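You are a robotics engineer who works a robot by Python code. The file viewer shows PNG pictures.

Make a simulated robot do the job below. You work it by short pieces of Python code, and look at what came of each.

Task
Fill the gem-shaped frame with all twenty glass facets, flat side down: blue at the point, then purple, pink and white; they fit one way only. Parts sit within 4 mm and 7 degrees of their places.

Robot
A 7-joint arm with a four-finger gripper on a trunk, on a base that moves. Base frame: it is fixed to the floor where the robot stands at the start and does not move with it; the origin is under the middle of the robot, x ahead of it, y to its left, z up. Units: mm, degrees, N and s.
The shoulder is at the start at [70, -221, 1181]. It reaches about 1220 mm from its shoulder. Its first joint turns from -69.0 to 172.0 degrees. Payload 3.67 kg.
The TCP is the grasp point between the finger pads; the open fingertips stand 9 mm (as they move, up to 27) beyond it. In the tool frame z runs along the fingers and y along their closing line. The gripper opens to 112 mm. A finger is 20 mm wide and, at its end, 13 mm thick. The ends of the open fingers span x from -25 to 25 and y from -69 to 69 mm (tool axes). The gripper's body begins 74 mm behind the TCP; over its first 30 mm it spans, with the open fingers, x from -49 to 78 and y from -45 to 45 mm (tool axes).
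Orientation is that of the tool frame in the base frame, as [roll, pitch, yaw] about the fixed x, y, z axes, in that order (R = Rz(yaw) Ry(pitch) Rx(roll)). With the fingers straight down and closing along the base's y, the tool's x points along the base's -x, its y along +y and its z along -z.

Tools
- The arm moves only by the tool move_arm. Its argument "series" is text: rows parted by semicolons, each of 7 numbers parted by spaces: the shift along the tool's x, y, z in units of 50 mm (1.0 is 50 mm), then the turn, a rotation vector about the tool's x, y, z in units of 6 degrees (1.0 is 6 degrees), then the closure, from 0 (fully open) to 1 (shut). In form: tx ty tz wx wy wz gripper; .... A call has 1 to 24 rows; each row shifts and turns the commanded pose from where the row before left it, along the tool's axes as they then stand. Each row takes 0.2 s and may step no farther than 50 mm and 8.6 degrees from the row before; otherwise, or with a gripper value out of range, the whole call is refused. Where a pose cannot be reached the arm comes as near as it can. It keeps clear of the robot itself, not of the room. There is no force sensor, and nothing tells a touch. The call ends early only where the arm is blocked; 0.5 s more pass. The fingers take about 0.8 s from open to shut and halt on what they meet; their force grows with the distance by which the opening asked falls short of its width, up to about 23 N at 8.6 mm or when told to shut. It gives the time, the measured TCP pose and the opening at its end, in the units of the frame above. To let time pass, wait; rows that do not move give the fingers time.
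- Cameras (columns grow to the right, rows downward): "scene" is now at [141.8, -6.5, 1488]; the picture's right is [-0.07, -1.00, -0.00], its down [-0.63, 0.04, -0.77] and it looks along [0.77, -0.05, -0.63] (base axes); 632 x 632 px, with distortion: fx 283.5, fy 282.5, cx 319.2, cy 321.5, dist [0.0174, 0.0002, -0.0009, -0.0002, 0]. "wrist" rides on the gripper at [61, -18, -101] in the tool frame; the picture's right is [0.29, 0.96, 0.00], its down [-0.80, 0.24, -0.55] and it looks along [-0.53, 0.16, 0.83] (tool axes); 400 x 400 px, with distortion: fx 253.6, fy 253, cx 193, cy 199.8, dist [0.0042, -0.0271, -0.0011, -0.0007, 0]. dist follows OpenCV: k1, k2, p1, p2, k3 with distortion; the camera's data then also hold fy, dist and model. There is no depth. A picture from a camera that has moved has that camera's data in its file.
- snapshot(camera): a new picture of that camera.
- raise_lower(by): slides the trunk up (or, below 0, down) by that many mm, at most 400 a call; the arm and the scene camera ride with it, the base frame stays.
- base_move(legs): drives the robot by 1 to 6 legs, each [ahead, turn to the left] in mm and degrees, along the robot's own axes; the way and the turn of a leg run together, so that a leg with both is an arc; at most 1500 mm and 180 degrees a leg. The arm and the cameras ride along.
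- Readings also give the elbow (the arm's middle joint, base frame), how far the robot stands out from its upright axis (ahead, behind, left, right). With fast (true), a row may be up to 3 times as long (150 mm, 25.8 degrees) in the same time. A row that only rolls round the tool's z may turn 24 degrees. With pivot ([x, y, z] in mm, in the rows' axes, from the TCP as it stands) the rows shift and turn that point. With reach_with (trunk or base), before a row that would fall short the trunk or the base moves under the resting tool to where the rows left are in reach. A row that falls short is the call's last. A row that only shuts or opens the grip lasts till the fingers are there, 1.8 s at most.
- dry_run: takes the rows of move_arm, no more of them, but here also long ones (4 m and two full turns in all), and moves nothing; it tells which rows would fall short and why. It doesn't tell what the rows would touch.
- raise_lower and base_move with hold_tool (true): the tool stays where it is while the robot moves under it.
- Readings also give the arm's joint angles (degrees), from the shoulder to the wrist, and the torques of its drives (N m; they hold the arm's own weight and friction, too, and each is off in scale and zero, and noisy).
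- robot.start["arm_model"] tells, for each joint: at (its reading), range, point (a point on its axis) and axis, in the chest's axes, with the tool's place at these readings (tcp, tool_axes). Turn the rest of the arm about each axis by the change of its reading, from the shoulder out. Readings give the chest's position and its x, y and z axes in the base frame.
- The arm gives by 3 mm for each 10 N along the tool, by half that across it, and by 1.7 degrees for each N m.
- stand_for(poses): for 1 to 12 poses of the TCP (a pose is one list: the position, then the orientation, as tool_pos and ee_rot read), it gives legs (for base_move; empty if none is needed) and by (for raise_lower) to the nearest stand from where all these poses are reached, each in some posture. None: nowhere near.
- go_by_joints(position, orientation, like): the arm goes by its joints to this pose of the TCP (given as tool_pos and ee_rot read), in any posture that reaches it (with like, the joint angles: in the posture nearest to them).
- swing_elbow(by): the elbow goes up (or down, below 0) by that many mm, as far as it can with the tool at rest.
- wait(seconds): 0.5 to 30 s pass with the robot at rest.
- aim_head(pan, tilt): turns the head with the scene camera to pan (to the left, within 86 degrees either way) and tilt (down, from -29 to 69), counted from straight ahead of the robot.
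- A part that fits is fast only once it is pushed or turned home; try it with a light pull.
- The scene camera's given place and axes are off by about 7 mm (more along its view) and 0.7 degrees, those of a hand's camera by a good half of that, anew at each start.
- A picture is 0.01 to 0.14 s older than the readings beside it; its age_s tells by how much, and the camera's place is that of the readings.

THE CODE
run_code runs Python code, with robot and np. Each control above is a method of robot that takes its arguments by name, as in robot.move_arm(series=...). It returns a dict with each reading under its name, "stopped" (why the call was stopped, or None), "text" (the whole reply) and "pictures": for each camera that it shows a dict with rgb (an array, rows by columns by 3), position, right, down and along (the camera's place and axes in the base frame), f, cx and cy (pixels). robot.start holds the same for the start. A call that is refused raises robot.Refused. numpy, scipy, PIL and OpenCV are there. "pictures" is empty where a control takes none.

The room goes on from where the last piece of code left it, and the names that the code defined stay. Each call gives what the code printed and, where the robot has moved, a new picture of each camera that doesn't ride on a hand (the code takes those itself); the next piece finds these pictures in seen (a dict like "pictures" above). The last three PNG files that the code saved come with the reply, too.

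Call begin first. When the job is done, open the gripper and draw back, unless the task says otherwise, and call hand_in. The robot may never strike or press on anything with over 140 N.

Request:
begin()

```text
The code runs in /workdir/runs/start0.
t: 0.0
tool_pos: [544.5, -249.1, 1133.1]
ee_rot: [180.0, -0.1, 180.0]
width: 112.3
joint angles: [169.5, -6.1, -7.2, 128.0, 10.7, -42.8, -14.0]
joint torques: [25.14, 1.48, -1.19, -13.87, -0.33, -0.11, -0.19]
elbow: [197.8, -169.8, 1682.5]
trunk travel left (down, up): [-629.0, 211.0]
robot x, y, heading: [-2.1, -3.1, -0.1]
stands out: [608.0, 280.0, 300.0, 328.0]
chest position: [0.3, -1.1, 1183.1]
chest axes: [[1.0, 0.0, -0.0001], [0.0, 1.0, 0.0003], [0.0001, -0.0003, 1.0]]
head pan, tilt: [-3.8, 39.3]
at 0 s; pictures: scene
```

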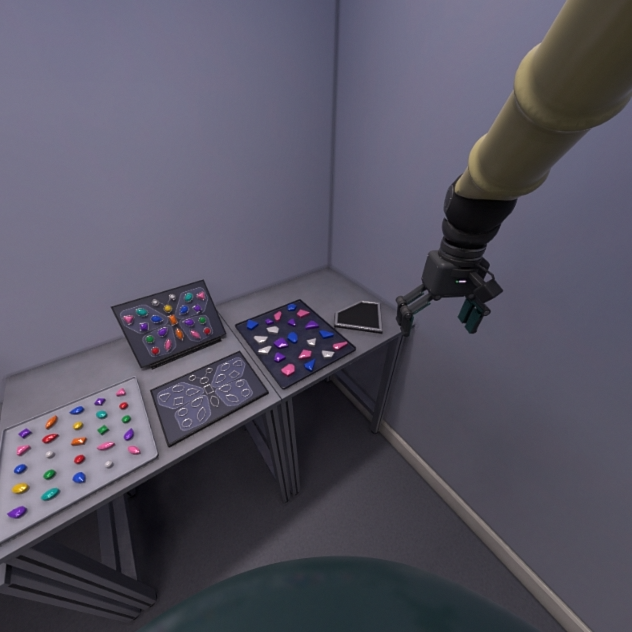

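```python
import cv2, json
from PIL import Image
print({k:v for k,v in robot.start.items() if k not in('pictures','text')})
p=robot.start['pictures']['scene']
print({k:v for k,v in p.items() if k!='rgb'})
im=Image.fromarray(p['rgb'])
im.crop((220,250,420,410)).resize((1200,960),Image.BICUBIC).save('a.png')
r=robot.snapshot(camera='wrist')
w=r['pictures']['wrist'];print({k:v for k,v in w.items() if k!='rgb'})
Image.fromarray(w['rgb']).resize((800,800)).save('w.png')
```

```text
{'stopped': None, 't': 0.0, 'tool_pos': [544.5, -249.1, 1133.1], 'ee_rot': [180.0, -0.1, 180.0], 'width': 112.3, 'joint angles': [169.5, -6.1, -7.2, 128.0, 10.7, -42.8, -14.0], 'joint torques': [25.14, 1.48, -1.19, -13.87, -0.33, -0.11, -0.19], 'elbow': [197.8, -169.8, 1682.5], 'trunk travel left (down, up)': [-629.0, 211.0], 'robot x, y, heading': [-2.1, -3.1, -0.1], 'stands out': [608.0, 280.0, 300.0, 328.0], 'chest position': [0.3, -1.1, 1183.1], 'chest axes': [[1.0, 0.0, -0.0001], [0.0, 1.0, 0.0003], [0.0001, -0.0003, 1.0]], 'head pan, tilt': [-3.8, 39.3], 'arm_model': {'at': [169.51, -6.06, -7.24, 127.98, 10.71, -42.78, -13.96], 'range': [[-66.0, 170.0], [-23.0, 147.0], [-147.0, 147.0], [2.0, 144.0], [-164.0, 164.0], [-115.0, 115.0], [-172.0, 172.0]], 'point': [[69.9, -135.9, 0.1], [69.9, -221.2, 0.1], [98.1, -204.7, 152.7], [199.7, -170.7, 502.5], [328.2, -195.7, 414.2], [543.4, -249.2, 174.7], [543.4, -249.2, 119.7]], 'axis': [[0.0, -1.0, 0.0003], [0.9833, 0.0, -0.1819], [0.1809, 0.1058, 0.9778], [0.1048, 0.9865, -0.1262], [0.6594, -0.1639, -0.7337], [-0.2414, -0.9704, -0.0001], [0.0004, 0.0001, -1.0]], 'slides': [False, False, False, False, False, False, False], 'tcp': [543.5, -249.1, -46.8], 'tool_axes': [[-1.0, 0.0001, -0.0004], [0.0001, 1.0, 0.0001], [0.0004, 0.0001, -1.0]]}}
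{'position': array([ 141.8,   -6.5, 1488. ]), 'right': array([-6.620e-02, -9.978e-01, -3.000e-04]), 'down': array([-0.632 ,  0.0421, -0.7738]), 'along': array([ 0.7722, -0.051 , -0.6334]), 'f': 283.5, 'cx': 319.2, 'cy': 321.5, 'fy': 282.5, 'dist': array([ 0.0174,  0.0002, -0.0009, -0.0002,  0.    ]), 'model': 'radial', 'age_s': 0.043}
{'position': array([ 482.2, -268.2, 1235. ]), 'right': array([-2.876e-01,  9.577e-01,  9.000e-04]), 'down': array([0.7981, 0.2391, 0.5532]), 'along': array([ 0.5295,  0.1598, -0.8331]), 'f': 253.6, 'cx': 193.0, 'cy': 199.8, 'fy': 253.0, 'dist': array([ 0.0042, -0.0271, -0.0011, -0.0007,  0.    ]), 'model': 'radial', 'age_s': 0.028}
at 0 s; pictures: a.png, w.png
```

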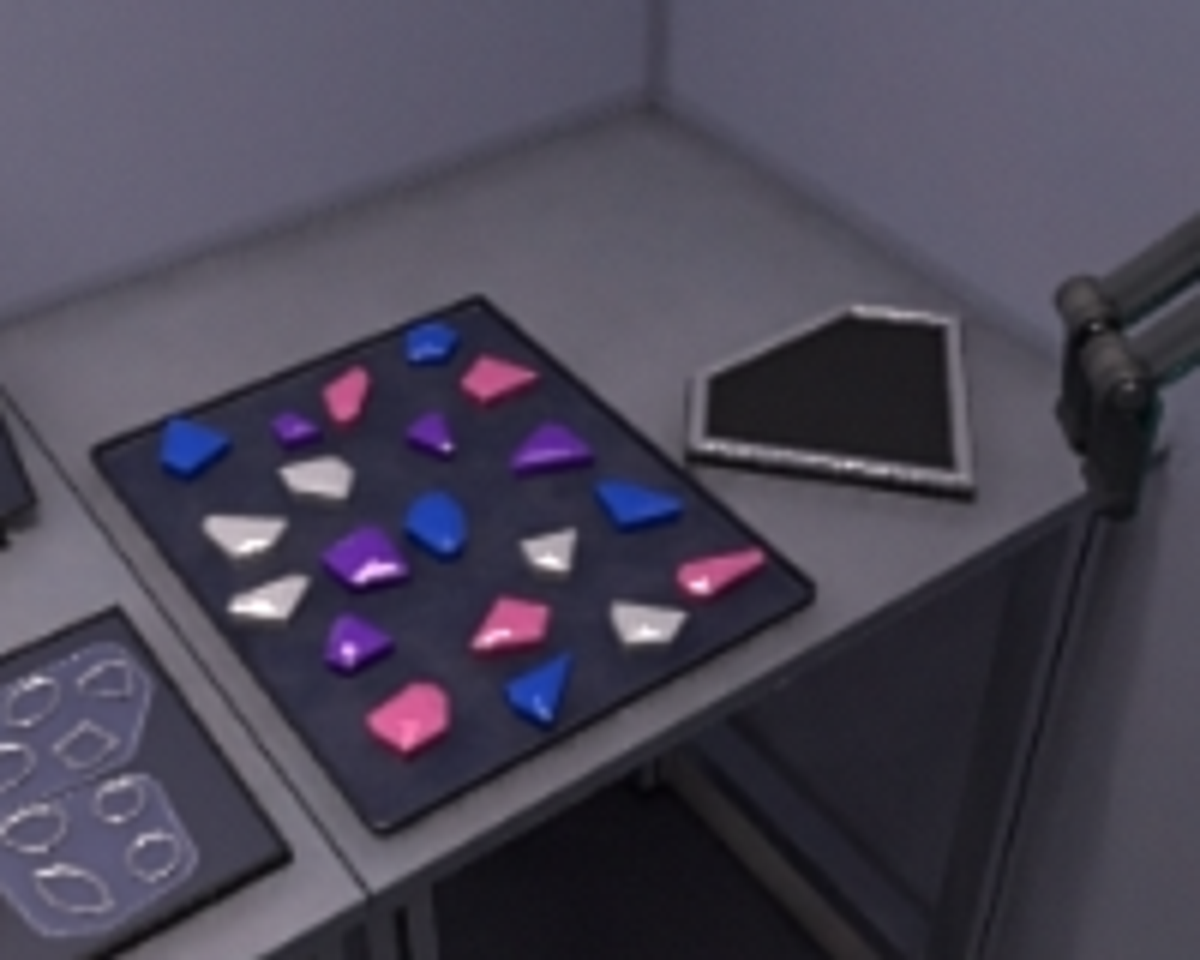

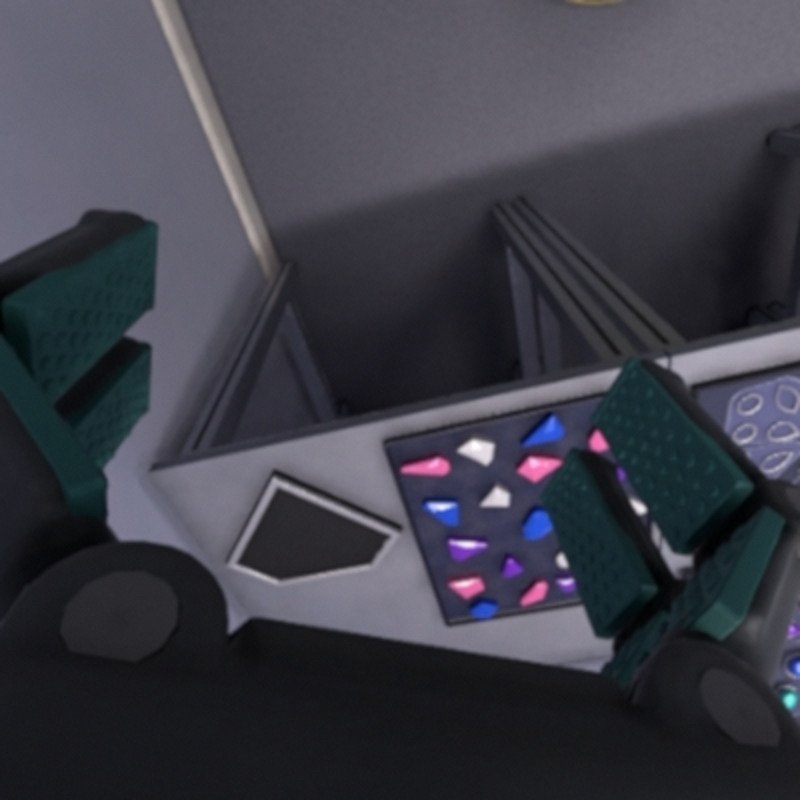

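```python
from scipy.spatial.transform import Rotation as Rot
def KD(p):
    return np.array([[p['f'],0,p['cx']],[0,p['fy'],p['cy']],[0,0,1.]]), np.array(p['dist'],float)
def camR(p):
    R=np.array([p['right'],p['down'],p['along']]).T
    U,_,Vt=np.linalg.svd(R); return U@Vt
def rays(p,uv):
    K,D=KD(p); uv=np.array(uv,float).reshape(-1,1,2)
    n=cv2.undistortPoints(uv,K,D).reshape(-1,2)
    d=np.c_[n,np.ones(len(n))]@camR(p).T
    return d/np.linalg.norm(d,axis=1)[:,None]
def onz(p,uv,z):
    d=rays(p,uv); o=np.array(p['position']); t=(z-o[2])/d[:,2]
    return o+d*t[:,None]
def proj(p,X):
    K,D=KD(p); X=np.array(X,float).reshape(-1,3)
    Xc=(X-np.array(p['position']))@camR(p)
    return cv2.projectPoints(Xc,np.zeros(3),np.zeros(3),K,D)[0].reshape(-1,2)
def tri(obs):
    A=np.zeros((3,3));b=np.zeros(3)
    for p,uv in obs:
        d=rays(p,uv)[0];M=np.eye(3)-np.outer(d,d);A+=M;b+=M@np.array(p['position'])
    X=np.linalg.solve(A,b)
    return X,[np.round(proj(p,X)[0]-np.array(uv),1) for p,uv in obs]
S=lambda u,v:(220+u/6-.5,250+v/6-.5)
W=lambda u,v:(u/2-.5,v/2-.5)
for a,b in [((972,480),(275,472)),((690,450),(400,527)),((690,378),(378,568)),((855,305),(278,582)),((960,315),(228,566)),((815,592),(385,441)),((478,297),(447,624)),((648,622),(477,450)),((720,570),(427,466)),((430,340),(484,607))]:
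    print(tri([(p,S(*a)),(w,W(*b))]))
```

```text
(array([ 865.99308451, -274.84134665,  835.84359309]), [array([1. , 2.2]), array([0.4, 4. ])])
(array([ 930.55784835, -116.73527505,  813.82241119]), [array([0.5, 2. ]), array([-0. ,  3.3])])
(array([1004.55236735, -123.44406668,  816.11987726]), [array([0.1, 1.2]), array([-0.2,  1.9])])
(array([1066.34133321, -241.66712608,  821.64949246]), [array([0.1, 1.8]), array([-0.6,  3. ])])
(array([1043.22635908, -307.20587533,  827.63103798]), [array([0.1, 1.6]), array([-0.6,  2.7])])
(array([ 802.77992066, -172.90631795,  817.73512049]), [array([0.7, 1.5]), array([0.4, 2.5])])
(array([1114.66879133,   12.50327518,  805.97982988]), [array([0.1, 1.9]), array([-0.3,  2.9])])
(array([783.3537665 , -77.61528957, 821.02208273]), [array([0.5, 1.3]), array([0.3, 2.2])])
(array([ 818.91538917, -121.21748226,  822.51184378]), [array([0.5, 1.4]), array([0.2, 2.4])])
(array([1053.71473258,   44.18332206,  813.29694613]), [array([0.2, 2.3]), array([-0.2,  3.5])])
at 0 s; pictures: none, as the robot has not moved
```

```python
for n,uv in dict(fr=(401,331),fm=(280,400),fl=(0,560),corner=(329,267),backl=(5,377),tray0=(283,388),tray1=(355,349),tray2=(300,299),tray3=(235,325)).items():
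    print(n,onz(p,uv,810).round())
for n,uv in dict(leg1=(376,432),leg2=(288,500),wallfloor1=(385,432),wallfloor2=(565,632),leg3=(150,610)).items():
    print(n,onz(p,uv,0).round())
im.crop((360,180,560,380)).resize((1000,1000),Image.BICUBIC).save('a.png')
```

```text
fr [[ 894. -353.  810.]]
fm [[626.  72. 810.]]
fl [[316. 567. 810.]]
corner [[1390. -138.  810.]]
backl [[767. 894. 810.]]
tray0 [[667.  65. 810.]]
tray1 [[ 814. -172.  810.]]
tray2 [[1122.    9.  810.]]
tray3 [[968. 252. 810.]]
leg1 [[ 957. -379.    0.]]
leg2 [[650. 106.   0.]]
wallfloor1 [[ 953. -429.    0.]]
wallfloor2 [[ 184. -868.    0.]]
leg3 [[331. 600.   0.]]
at 0 s; pictures: a.png
```

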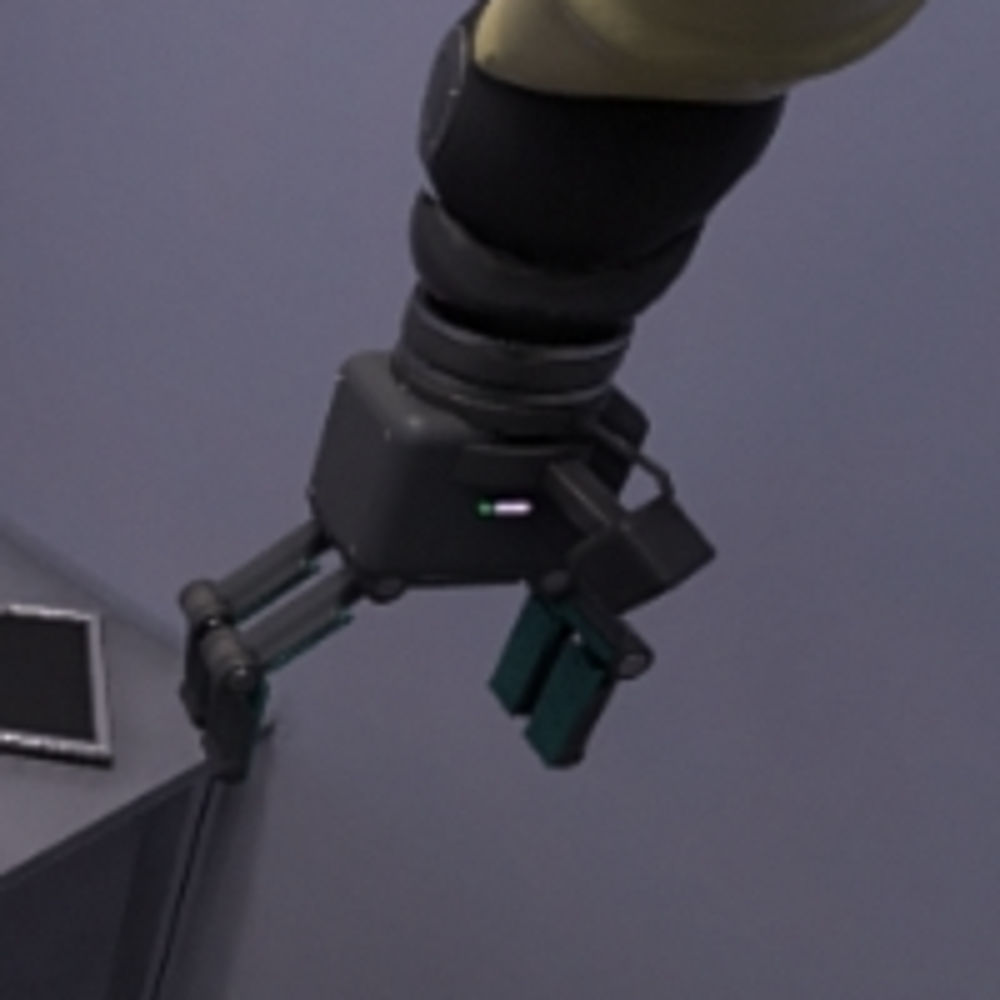

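```python
r=robot.aim_head(pan=70,tilt=45); print(r['text'])
a=robot.snapshot(camera='scene')['pictures']['scene']; Image.fromarray(a['rgb']).save('a.png')
r=robot.aim_head(pan=-80,tilt=45)
a=robot.snapshot(camera='scene')['pictures']['scene']; Image.fromarray(a['rgb']).save('b.png')
r=robot.aim_head(pan=0,tilt=45)
```

```text
t: 1.9
tool_pos: [544.5, -249.1, 1133.1]
ee_rot: [180.0, -0.1, 180.0]
width: 112.3
joint angles: [169.5, -6.1, -7.2, 128.0, 10.7, -42.8, -14.0]
joint torques: [24.98, 1.62, -1.69, -13.26, -0.32, -0.3, 0.01]
elbow: [197.8, -169.8, 1682.5]
trunk travel left (down, up): [-629.0, 211.0]
robot x, y, heading: [-2.1, -3.1, -0.1]
stands out: [608.0, 280.0, 300.0, 328.0]
chest position: [0.3, -1.1, 1183.1]
chest axes: [[1.0, 0.0, -0.0001], [0.0, 1.0, 0.0003], [0.0001, -0.0003, 1.0]]
head pan, tilt: [70.1, 45.1]
at 7 s; pictures: scene, a.png, b.png
```

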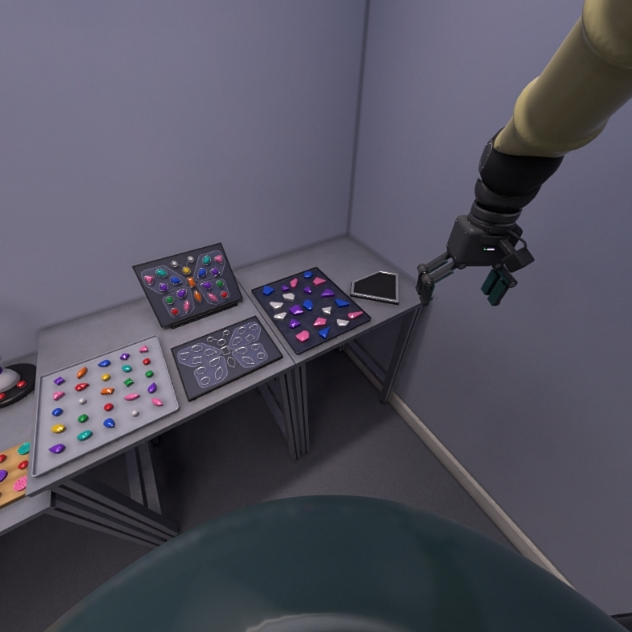

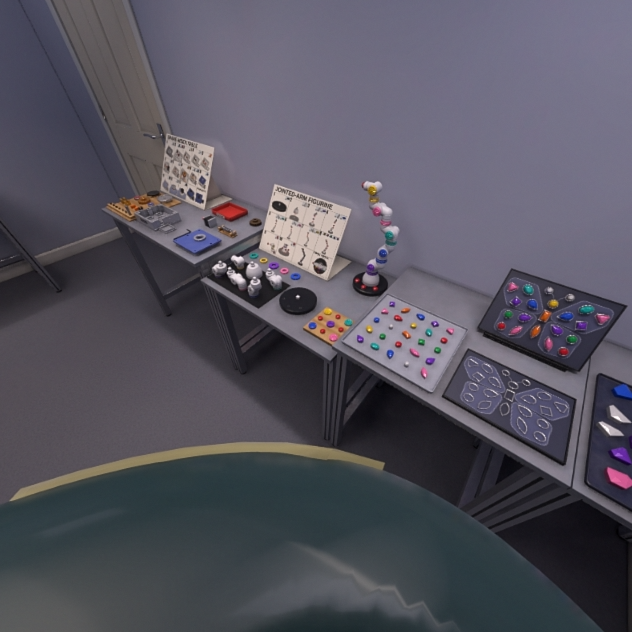

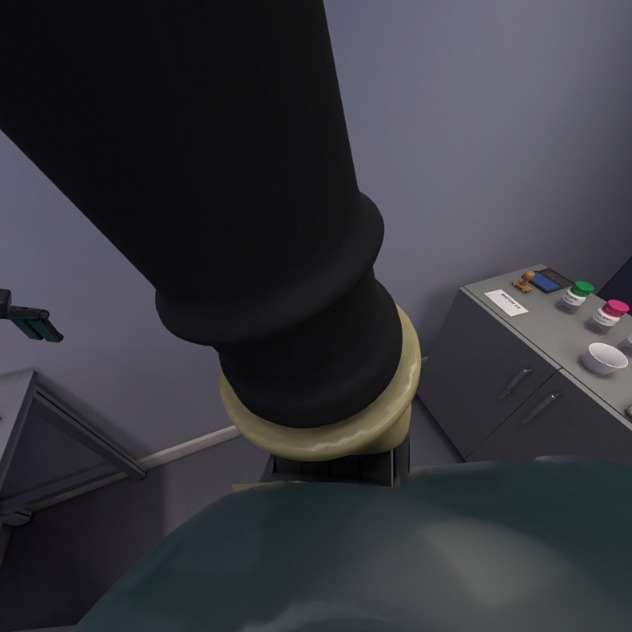

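```python
print(onz(a,[(465,460),(415,398),(145,475),(240,435)],0).round())
r=robot.base_move(legs=[[0,120],[-300,0],[0,-90],[170,0]]); print(r['text'])
```

```text
[[ -553.  -711.     0.]
 [ -334. -1016.     0.]
 [  955.  -378.     0.]
 [  584.  -635.     0.]]
t: 18.7
tool_pos: [890.1, -109.5, 1132.8]
ee_rot: [179.9, 0.0, -149.5]
width: 112.3
joint angles: [169.5, -6.0, -7.2, 128.0, 10.7, -42.8, -13.9]
joint torques: [24.71, 1.8, -0.87, -12.93, -0.3, -0.29, -0.14]
elbow: [555.2, -215.1, 1682.2]
trunk travel left (down, up): [-629.0, 211.0]
robot x, y, heading: [293.5, -170.2, 30.5]
stands out: [609.0, 280.0, 300.0, 328.0]
chest position: [293.8, -170.1, 1180.3]
chest axes: [[0.8617, 0.5074, -0.0008], [-0.5074, 0.8617, 0.0003], [0.0008, 0.0002, 1.0]]
head pan, tilt: [-0.1, 45.1]
at 19 s; pictures: scene
```

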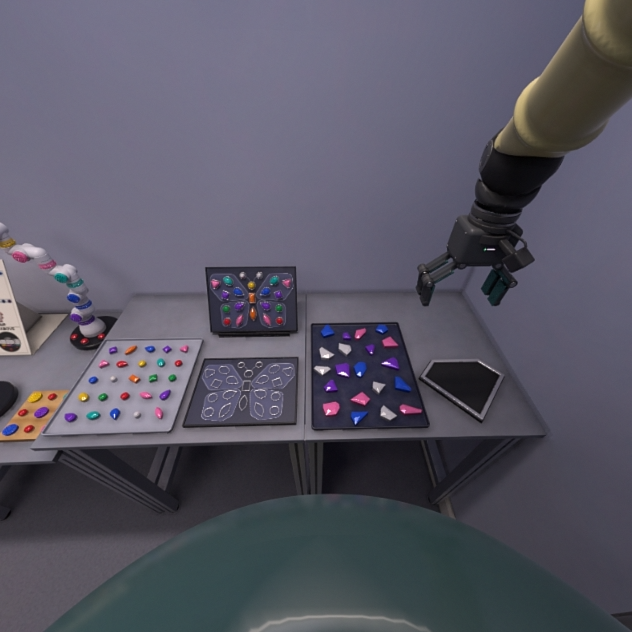

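```python
import pickle,time,os
TH=np.radians(30.5); RT=np.array([[np.cos(TH),-np.sin(TH),0],[np.sin(TH),np.cos(TH),0],[0,0,1]])
def B(u,v,z): return RT@np.array([u,v,z],float)     # room -> base
def U(X): return np.array(X)@RT                      # base -> room
st={'r':r,'g':0.0}
def pose(r=None):
    r=r or st['r']
    return np.array(r['tool_pos'],float),Rot.from_euler('xyz',r['ee_rot'],degrees=True).as_matrix()
def Rdown(yaw):  # yaw in room frame; 0 = as at the start (camera toward the robot)
    return RT@Rot.from_euler('z',yaw,degrees=True).as_matrix()@np.diag([-1.,1,-1])
def mkrows(P0,R0,P1,R1,g,step=40,astep=7.5,nmin=1):
    rv=Rot.from_matrix(R0.T@R1).as_rotvec(); ang=np.degrees(np.linalg.norm(rv))
    n=int(max(nmin,np.ceil(np.linalg.norm(P1-P0)/step),np.ceil(ang/astep)))
    rows=[];R=R0.copy();dR=Rot.from_rotvec(rv/n).as_matrix()
    for i in range(n):
        t=R.T@(P1-P0)/n/50
        rows.append(list(t)+list(np.degrees(rv/n)/6)+[g]); R=R@dR
    return rows
def ser(rows): return '; '.join(' '.join('%.5f'%x for x in r) for r in rows)
def run(rows,**k):
    for i in range(0,len(rows),24):
        r=robot.move_arm(series=ser(rows[i:i+24]),**k); st['r']=r
        if r['stopped']: print('STOPPED',r['stopped']); break
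    return r
def goto(P,R,g=None,**k):
    if g is not None: st['g']=g
    P0,R0=pose()
    return run(mkrows(P0,R0,np.array(P,float),R,st['g'],**k))
def show():
    r=st['r'];P,R=pose()
    x=RT.T@R[:,0]
    print('t',r['t'],'room',U(P).round(1),'yaw',round(np.degrees(np.arctan2(-x[1],-x[0])),1),'z',(RT.T@R[:,2]).round(3),'w',r['width'],'j',r['joint angles'],'elb',U(r['elbow']).round())
shots=[]
def snap(cam='wrist',tag=''):
    r=robot.snapshot(camera=cam); q=dict(r['pictures'][cam]); 
    if 'tool_pos' in r: st['r']={**st['r'],**{k:v for k,v in r.items() if k!='pictures'}}
    q['tool']=pose(); q['tag']=tag; q['cam']=cam; q['w']=st['r']['width']; shots.append(q); return q
def save(q,n,s=2.5): 
    a=q['rgb'] if isinstance(q,dict) else q
    Image.fromarray(a).resize((int(a.shape[1]*s),int(a.shape[0]*s)),Image.BICUBIC).save(n)
s=seen['scene']
print(U(onz(s,[(312,429),(429,427),(398,322),(311,323),(481,421),(504,375),(477,360),(432,360),(419,378),(546,435),(463,291)],810)).round())
show()
goto(B(760,-400,930),Rdown(0)); show()
q=snap(); save(q,'w.png'); print(robot.snapshot(camera='wrist').keys())
```

```text
[[ 604. -279.  810.]
 [ 609. -562.  810.]
 [ 968. -559.  810.]
 [ 964. -270.  810.]
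 [ 625. -693.  810.]
 [ 759. -811.  810.]
 [ 811. -757.  810.]
 [ 811. -627.  810.]
 [ 749. -573.  810.]
 [ 591. -831.  810.]
 [1130. -831.  810.]]
t 18.7 room [ 711.4 -546.1 1132.8] yaw -0.0 z [ 0.     0.002 -1.   ] w 112.3 j [169.5, -6.0, -7.2, 128.0, 10.7, -42.8, -13.9] elb [ 369. -467. 1682.]
t 21.3 room [ 758.1 -397.1  929.6] yaw -0.0 z [ 0.     0.002 -1.   ] w 112.3 j [146.7, -13.5, 6.9, 123.9, 19.7, -22.3, -5.1] elb [ 543. -395. 1586.]
dict_keys(['stopped', 'text', 'taken', 'pictures'])
at 21 s; pictures: scene, w.png
```

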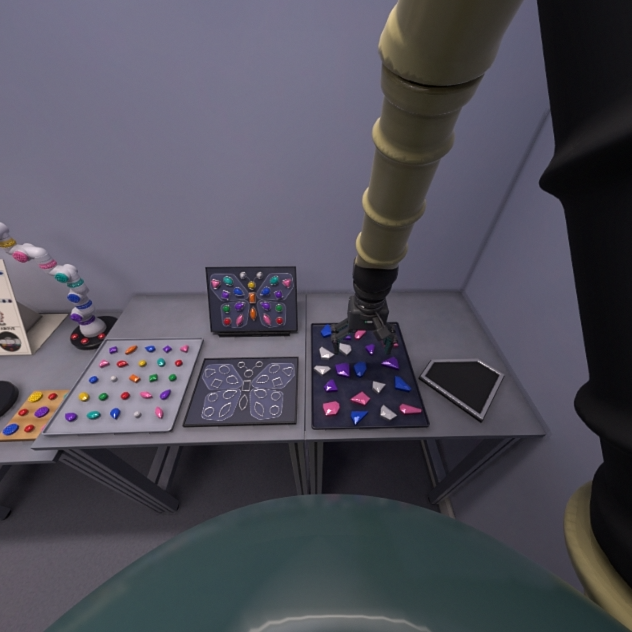

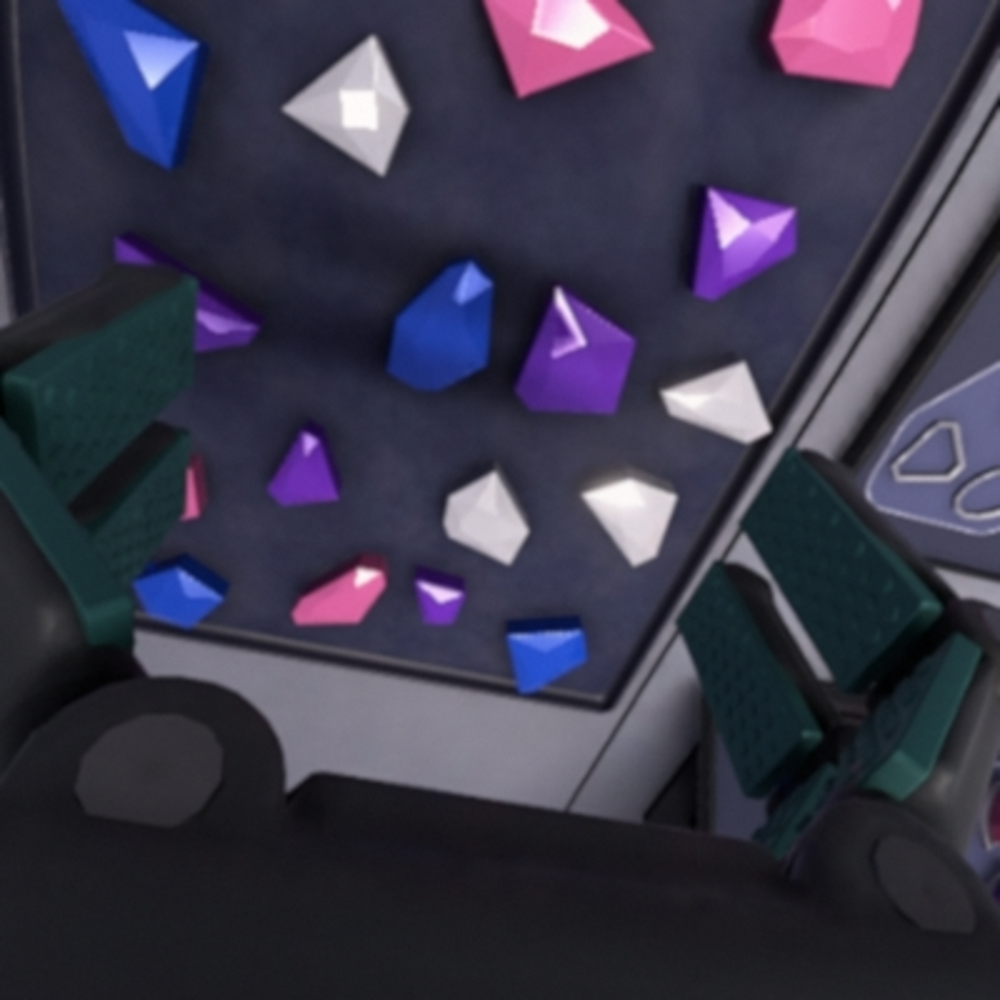

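```python
goto(B(760,-400,880),Rdown(0)); show()
q=snap(); save(q,'w.png')
goto(B(660,-400,880),Rdown(0)); show()
q=snap(); save(q,'w2.png')
r=robot.wait(seconds=1); st['r']=r; show()
goto(B(660,-400,880),Rdown(0)); show()
print(q['position'],q['tool'])
```

```text
t 22.2 room [ 761.2 -401.   880.9] yaw -0.0 z [ 0.     0.003 -1.   ] w 112.3 j [140.8, -12.9, 6.5, 122.9, 19.7, -17.4, -5.6] elb [ 584. -397. 1547.]
t 23.3 room [ 659.5 -400.5  879.3] yaw -0.1 z [ 0.003 -0.009 -1.   ] w 112.3 j [144.5, -12.2, 11.2, 135.8, 21.0, -7.3, -4.6] elb [ 559. -402. 1572.]
t 24.3 room [ 661.5 -400.4  879.8] yaw -0.1 z [-0.    -0.005 -1.   ] w 112.3 j [144.3, -12.0, 11.1, 135.5, 20.9, -7.8, -4.6] elb [ 561. -403. 1570.]
t 24.7 room [ 657.3 -400.5  880.3] yaw -0.1 z [-0.    -0.005 -1.   ] w 112.3 j [144.5, -12.0, 11.2, 135.8, 20.9, -7.7, -4.6] elb [ 561. -403. 1575.]
[727.2 -56.  981.6] (array([771.5, -10.4, 879.3]), array([[-0.86250841, -0.50598822,  0.00742654],
       [-0.50603068,  0.86249624, -0.00576044],
       [-0.00349065, -0.00872648, -0.99995583]]))
at 25 s; pictures: scene, w.png, w2.png
```

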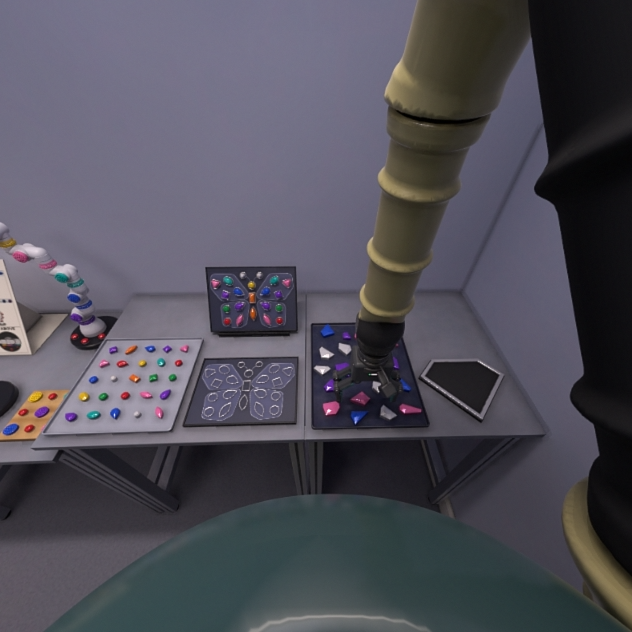

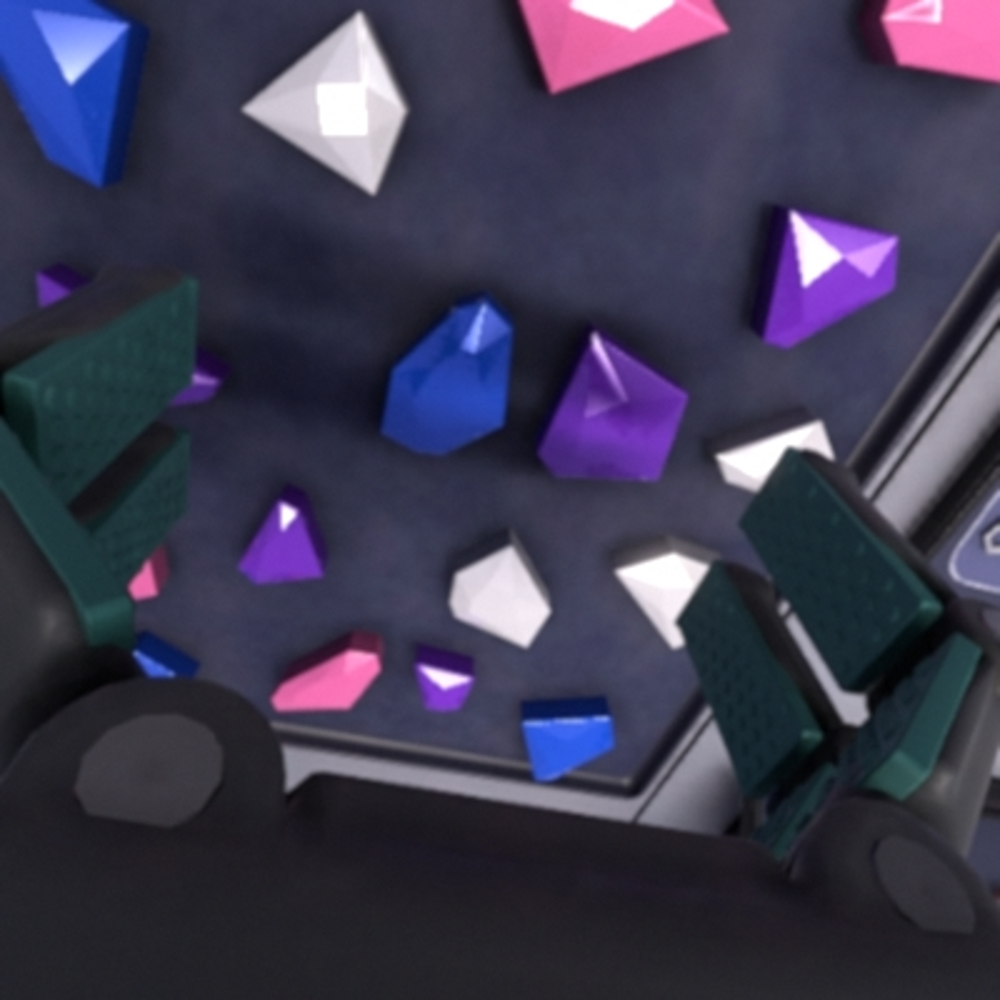

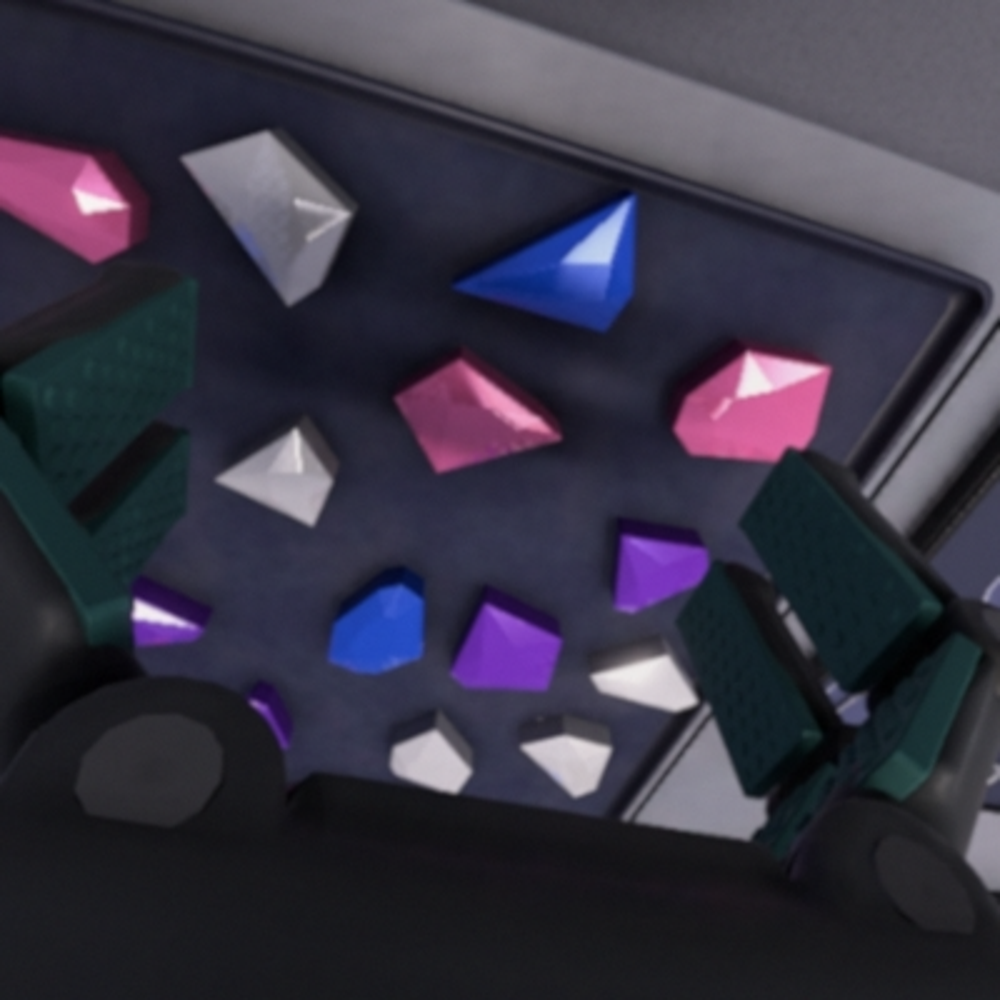

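```python
def wait(s=0.6):
    st['r']=robot.wait(seconds=s); return st['r']
def pp(l=''):
    P,R=pose(); z=RT.T@R[:,2]; x=RT.T@R[:,0]
    print(l,st['r']['t'],U(P).round(1),'yaw %.2f'%np.degrees(np.arctan2(-x[1],-x[0])),'tilt',np.degrees(z[:2]).round(2),'w',st['r']['width'])
wait(1);pp('rest')
for i in range(2):
    run([[0,0,0,0,0,0,0]]);pp('zero'); wait(.6);pp(' w')
for d in [(-1,0,0),(-1,0,0),(-1,0,0),(1,0,0),(1,0,0),(1,0,0),(0,1,0),(0,1,0),(0,-1,0),(0,-1,0),(0,0,1),(0,0,1),(0,0,-1),(0,0,-1)]:
    run([list(np.array(d)/50)+[0,0,0,0]]);pp(d); wait(.6);pp('     w')
```

```text
rest 25.7 [ 657.6 -400.4  880.2] yaw -0.10 tilt [-0.  -0.3] w 112.3
zero 26.0 [ 657.6 -400.4  880.2] yaw -0.10 tilt [-0.  -0.3] w 112.3
 w 26.6 [ 657.6 -400.4  880.2] yaw -0.10 tilt [-0.  -0.3] w 112.3
zero 26.9 [ 657.6 -400.4  880.2] yaw -0.10 tilt [-0.  -0.3] w 112.3
 w 27.5 [ 657.6 -400.4  880.2] yaw -0.10 tilt [-0.  -0.3] w 112.3
(-1, 0, 0) 28.3 [ 660.5 -400.9  879.8] yaw -0.10 tilt [-0.  -0.3] w 112.3
     w 28.9 [ 660.5 -401.   879.7] yaw -0.10 tilt [-0.  -0.3] w 112.3
(-1, 0, 0) 29.2 [ 660.4 -400.9  879.7] yaw -0.10 tilt [-0.  -0.3] w 112.3
     w 29.8 [ 660.4 -400.9  879.7] yaw -0.10 tilt [-0.  -0.3] w 112.3
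(-1, 0, 0) 30.4 [ 661.9 -400.4  880.1] yaw -0.10 tilt [-0.  -0.3] w 112.3
     w 31.0 [ 661.9 -400.5  880. ] yaw -0.10 tilt [-0.  -0.3] w 112.3
(1, 0, 0) 31.6 [ 660.1 -401.6  881.2] yaw -0.10 tilt [-0.  -0.3] w 112.3
     w 32.2 [ 660.2 -401.5  881.2] yaw -0.10 tilt [-0.  -0.3] w 112.3
(1, 0, 0) 32.7 [ 658.8 -401.8  880.1] yaw -0.10 tilt [-0.  -0.3] w 112.3
     w 33.3 [ 659.  -401.7  880.1] yaw -0.10 tilt [-0.  -0.3] w 112.3
(1, 0, 0) 33.8 [ 658.7 -402.5  881.5] yaw -0.10 tilt [-0.  -0.3] w 112.3
     w 34.4 [ 658.9 -402.5  881.5] yaw -0.10 tilt [-0.  -0.3] w 112.3
(0, 1, 0) 34.9 [ 659.3 -400.6  880.4] yaw -0.10 tilt [-0.  -0.3] w 112.3
     w 35.5 [ 659.2 -400.6  880.3] yaw -0.10 tilt [-0.  -0.3] w 112.3
(0, 1, 0) 36.1 [ 658.2 -399.2  880.7] yaw -0.10 tilt [-0.  -0.3] w 112.3
     w 36.7 [ 658.3 -399.2  880.8] yaw -0.10 tilt [-0.  -0.3] w 112.3
(0, -1, 0) 37.0 [ 658.3 -399.2  880.8] yaw -0.10 tilt [-0.  -0.3] w 112.3
     w 37.6 [ 658.3 -399.2  880.8] yaw -0.10 tilt [-0.  -0.3] w 112.3
(0, -1, 0) 38.0 [ 660.8 -400.8  880.2] yaw -0.10 tilt [-0.  -0.3] w 112.3
     w 38.6 [ 660.4 -401.1  880.4] yaw -0.10 tilt [-0.  -0.3] w 112.3
(0, 0, 1) 38.9 [ 660.4 -401.2  880.5] yaw -0.10 tilt [-0.  -0.3] w 112.3
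     w 39.5 [ 658.6 -400.7  879.3] yaw -0.10 tilt [-0.  -0.3] w 112.3
(0, 0, 1) 40.1 [ 658.9 -401.8  878.9] yaw -0.10 tilt [-0.1 -0.3] w 112.3
     w 40.7 [ 658.8 -401.7  879. ] yaw -0.10 tilt [-0.  -0.3] w 112.3
(0, 0, -1) 41.1 [ 658.5 -400.4  880.1] yaw -0.10 tilt [-0.  -0.3] w 112.3
     w 41.7 [ 658.5 -400.4  880. ] yaw -0.10 tilt [-0.  -0.3] w 112.3
(0, 0, -1) 42.1 [ 658.8 -400.6  880.4] yaw -0.10 tilt [-0.  -0.3] w 112.3
     w 42.7 [ 659.  -400.6  880.4] yaw -0.10 tilt [-0.  -0.3] w 112.3
at 43 s; pictures: scene
```

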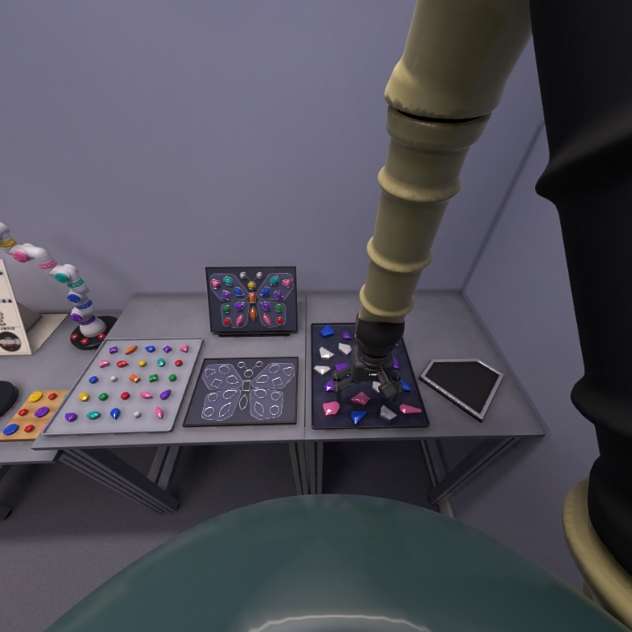

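```python
P,R=pose()
st['C']=(B(659.0,-400.7,880.2),R.copy())
log=[]
def applyrows(P,R,rows):
    P=P.copy();R=R.copy()
    for r in rows:
        P=P+R@np.array(r[:3])*50; R=R@Rot.from_rotvec(np.radians(np.array(r[3:6])*6)).as_matrix()
    return P,R
def runc(rows,**k):
    for i in range(0,len(rows),24):
        r=robot.move_arm(series=ser(rows[i:i+24]),**k); st['r']=r
        st['C']=applyrows(*st['C'],rows[i:i+24])
        if r['stopped']:
            print('STOPPED',r['stopped']); st['C']=pose(); raise RuntimeError('stopped: '+str(r['stopped']))
    return r
def go(P,R=None,g=None,settle=0.5,**k):
    if g is not None: st['g']=g
    P0,R0=st['C']
    if R is None: R=R0
    runc(mkrows(P0,R0,np.array(P,float),R,st['g'],**k))
    if settle: 
        wait(settle); Pm,Rm=pose()
        e=np.r_[U(Pm-st['C'][0]),np.degrees(RT.T@Rot.from_matrix(Rm@st['C'][1].T).as_rotvec())]
        log.append((U(P),R,e,st['r']['joint angles'])); return e
def snap(cam='wrist',tag=''):
    r=robot.snapshot(camera=cam); q=dict(r['pictures'][cam])
    q['tool']=pose(); q['C']=(st['C'][0].copy(),st['C'][1].copy()); q['tag']=tag; q['cam']=cam; q['w']=st['r']['width']; q['j']=st['r']['joint angles']; shots.append(q); return q
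shots.clear()
t0=time.time()
k=0
for u in (660,730,800,870,940):
    vs=(-330,-410,-490) if k%2==0 else (-490,-410,-330); k+=1
    for v in vs:
        e=go(B(u,v,885),Rdown(0),settle=0.8); q=snap(tag='tray0'); 
        print(u,v,e.round(2),(q['tool'][1].T@(q['position']-q['tool'][0])).round(1))
print(time.time()-t0)
def mont(qs,n,cols=4,s=1):
    ims=[q['rgb'] if isinstance(q,dict) else q for q in qs]
    while len(ims)%cols: ims.append(np.zeros_like(ims[0]))
    save(np.vstack([np.hstack(ims[i:i+cols]) for i in range(0,len(ims),cols)]),n,s)
mont(shots,'a.png')
```

```text
660 -330 [-0.79 -0.62  1.4   0.2  -0.   -0.2 ] [  62.3  -17.5 -100.3]
660 -410 [-1.43 -0.91  0.2   0.2   0.1  -0.1 ] [  60.8  -17.9 -101.5]
660 -490 [-0.86 -1.32  2.1   0.2   0.1  -0.1 ] [ 62.8 -18.7 -99.8]
730 -490 [ 0.08  0.3   0.7   0.1  -0.   -0.1 ] [ 61.9 -18.4 -99.2]
730 -410 [ 0.78 -1.08 -0.5   0.2  -0.   -0.  ] [  63.9  -18.7 -100.7]
730 -330 [-1.25 -2.36  0.4   0.2  -0.   -0.  ] [ 61.4 -17.4 -99.8]
800 -330 [ 0.07 -0.5  -1.9   0.3  -0.1  -0.1 ] [  60.5  -19.3 -100.4]
800 -410 [ 0.31 -1.65 -0.8   0.2  -0.   -0.1 ] [  62.   -17.3 -101. ]
800 -490 [ 0.14  0.23 -1.9   0.1  -0.   -0.2 ] [  61.3  -19.3 -101.3]
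870 -490 [-1.51 -0.57 -1.    0.2   0.1  -0.1 ] [ 60.7 -17.9 -99.6]
870 -410 [-2.93  1.15  0.1   0.2  -0.   -0.1 ] [  60.8  -18.  -102.4]
870 -330 [-1.05  0.59  0.3   0.2   0.1  -0.1 ] [  62.7  -19.  -101. ]
940 -330 [-1.42 -3.16 -0.2   0.2  -0.   -0.2 ] [  61.4  -16.8 -101.2]
940 -410 [ 1.21 -2.82 -0.7   0.2  -0.   -0.2 ] [  61.8  -18.1 -101.8]
940 -490 [ 0.56 -2.75 -0.6   0.2  -0.   -0.1 ] [  61.1  -17.2 -100.6]
24.247522354125977
at 72 s; pictures: scene, a.png
```

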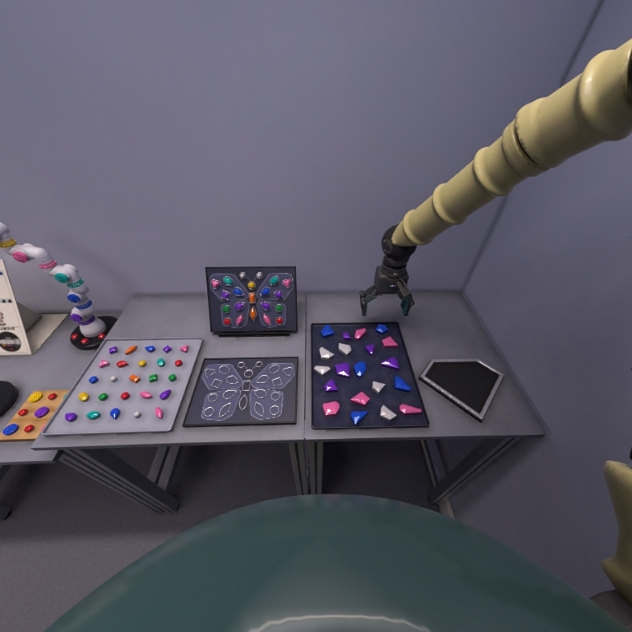

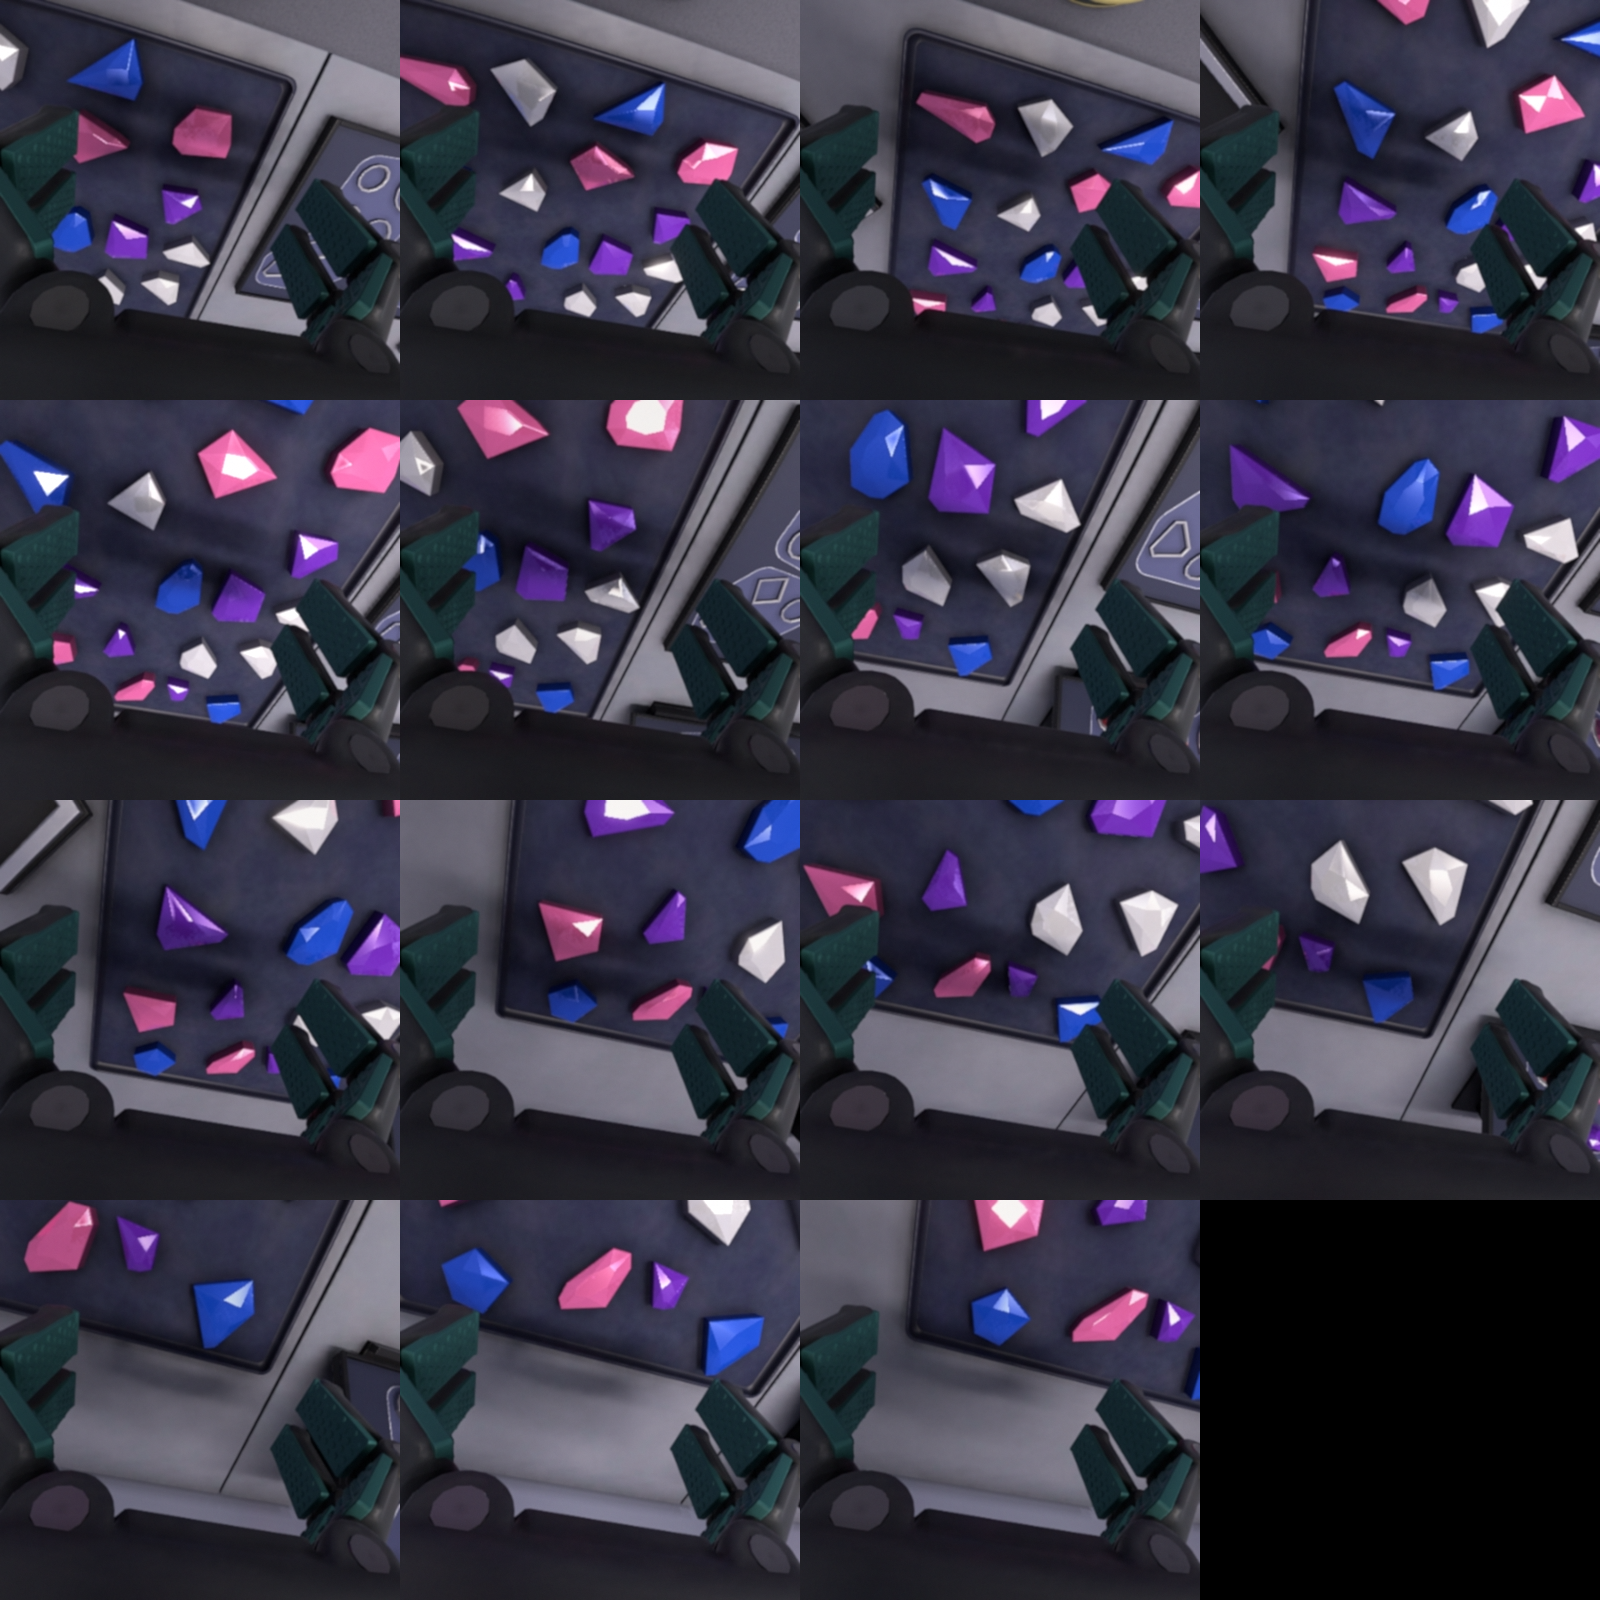

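```python
np.set_printoptions(suppress=True,linewidth=150)
for q in shots:
    Pc,Rc=q['C']
    Rt=Rc.T@camR(q)
    if q is shots[0]: Rt0=Rt
    print(U(Pc).round(), (Rc.T@(q['position']-Pc)).round(2), np.degrees(Rot.from_matrix(Rt@Rt0.T).as_rotvec()).round(2),q['j'])
print(Rt0)
```

```text
[ 660. -330.  885.] [  63.19  -18.3  -101.6 ] [0. 0. 0.] [143.4, -8.7, 22.1, 133.0, -32.2, -11.7, 54.5]
[ 660. -410.  885.] [  62.11  -19.01 -101.7 ] [-0.05  0.04  0.03] [143.4, -3.0, 14.0, 136.3, -38.3, -9.4, 51.0]
[ 660. -490.  885.] [  63.53  -20.23 -101.9 ] [ 0.1  -0.    0.08] [143.8, 3.3, 5.4, 137.8, -42.2, -8.5, 44.4]
[ 730. -490.  885.] [ 61.89 -18.21 -99.9 ] [ 0.04  0.17 -0.01] [140.7, 8.2, 8.4, 128.8, -42.6, -17.1, 42.7]
[ 730. -410.  885.] [  63.16  -20.17 -100.1 ] [ 0.06  0.03 -0.01] [139.8, 1.9, 15.1, 127.4, -39.0, -17.4, 48.2]
[ 730. -330.  885.] [  62.62  -20.06 -100.1 ] [ 0.09  0.08 -0.  ] [139.3, -4.3, 21.3, 124.5, -34.1, -18.8, 51.7]
[ 800. -330.  885.] [ 60.64 -20.21 -98.3 ] [ 0.01 -0.08  0.04] [134.8, -0.9, 21.8, 115.1, -35.0, -25.8, 48.6]
[ 800. -410.  885.] [  61.68  -19.22 -100.1 ] [0.03 0.07 0.04] [136.0, 5.3, 16.7, 118.0, -38.4, -24.7, 44.3]
[ 800. -490.  885.] [ 61.21 -19.   -99.4 ] [0.06 0.04 0.02] [137.0, 11.8, 11.3, 119.3, -41.7, -24.6, 39.4]
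[ 870. -490.  885.] [ 62.11 -18.73 -98.6 ] [-0.05  0.02  0.01] [132.9, 13.4, 14.0, 109.4, -39.2, -31.2, 34.9]
[ 870. -410.  885.] [  63.8   -17.07 -102.4 ] [ 0.   -0.08 -0.07] [132.1, 7.2, 18.5, 108.4, -36.7, -31.4, 40.0]
[ 870. -330.  885.] [  63.56  -18.64 -101.3 ] [0.15 0.03 0.01] [130.8, 1.3, 22.8, 105.7, -34.5, -32.5, 44.5]
[ 940. -330.  885.] [  62.84  -20.14 -100.9 ] [0.02 0.07 0.03] [125.9, 3.0, 24.1, 94.9, -34.3, -39.1, 40.3]
[ 940. -410.  885.] [  60.69  -21.02 -101.  ] [0.09 0.02 0.11] [127.2, 8.6, 20.3, 97.4, -35.5, -38.0, 35.5]
[ 940. -490.  885.] [ 60.53 -20.16 -99.9 ] [ 0.02 -0.01 -0.07] [128.1, 14.7, 17.3, 98.5, -37.9, -38.2, 31.1]
[[ 0.28714364 -0.79762898 -0.53041168]
 [ 0.95787785  0.23661096  0.16274297]
 [-0.00430729 -0.55480021  0.83197246]]
at 72 s; pictures: none, as the robot has not moved
```

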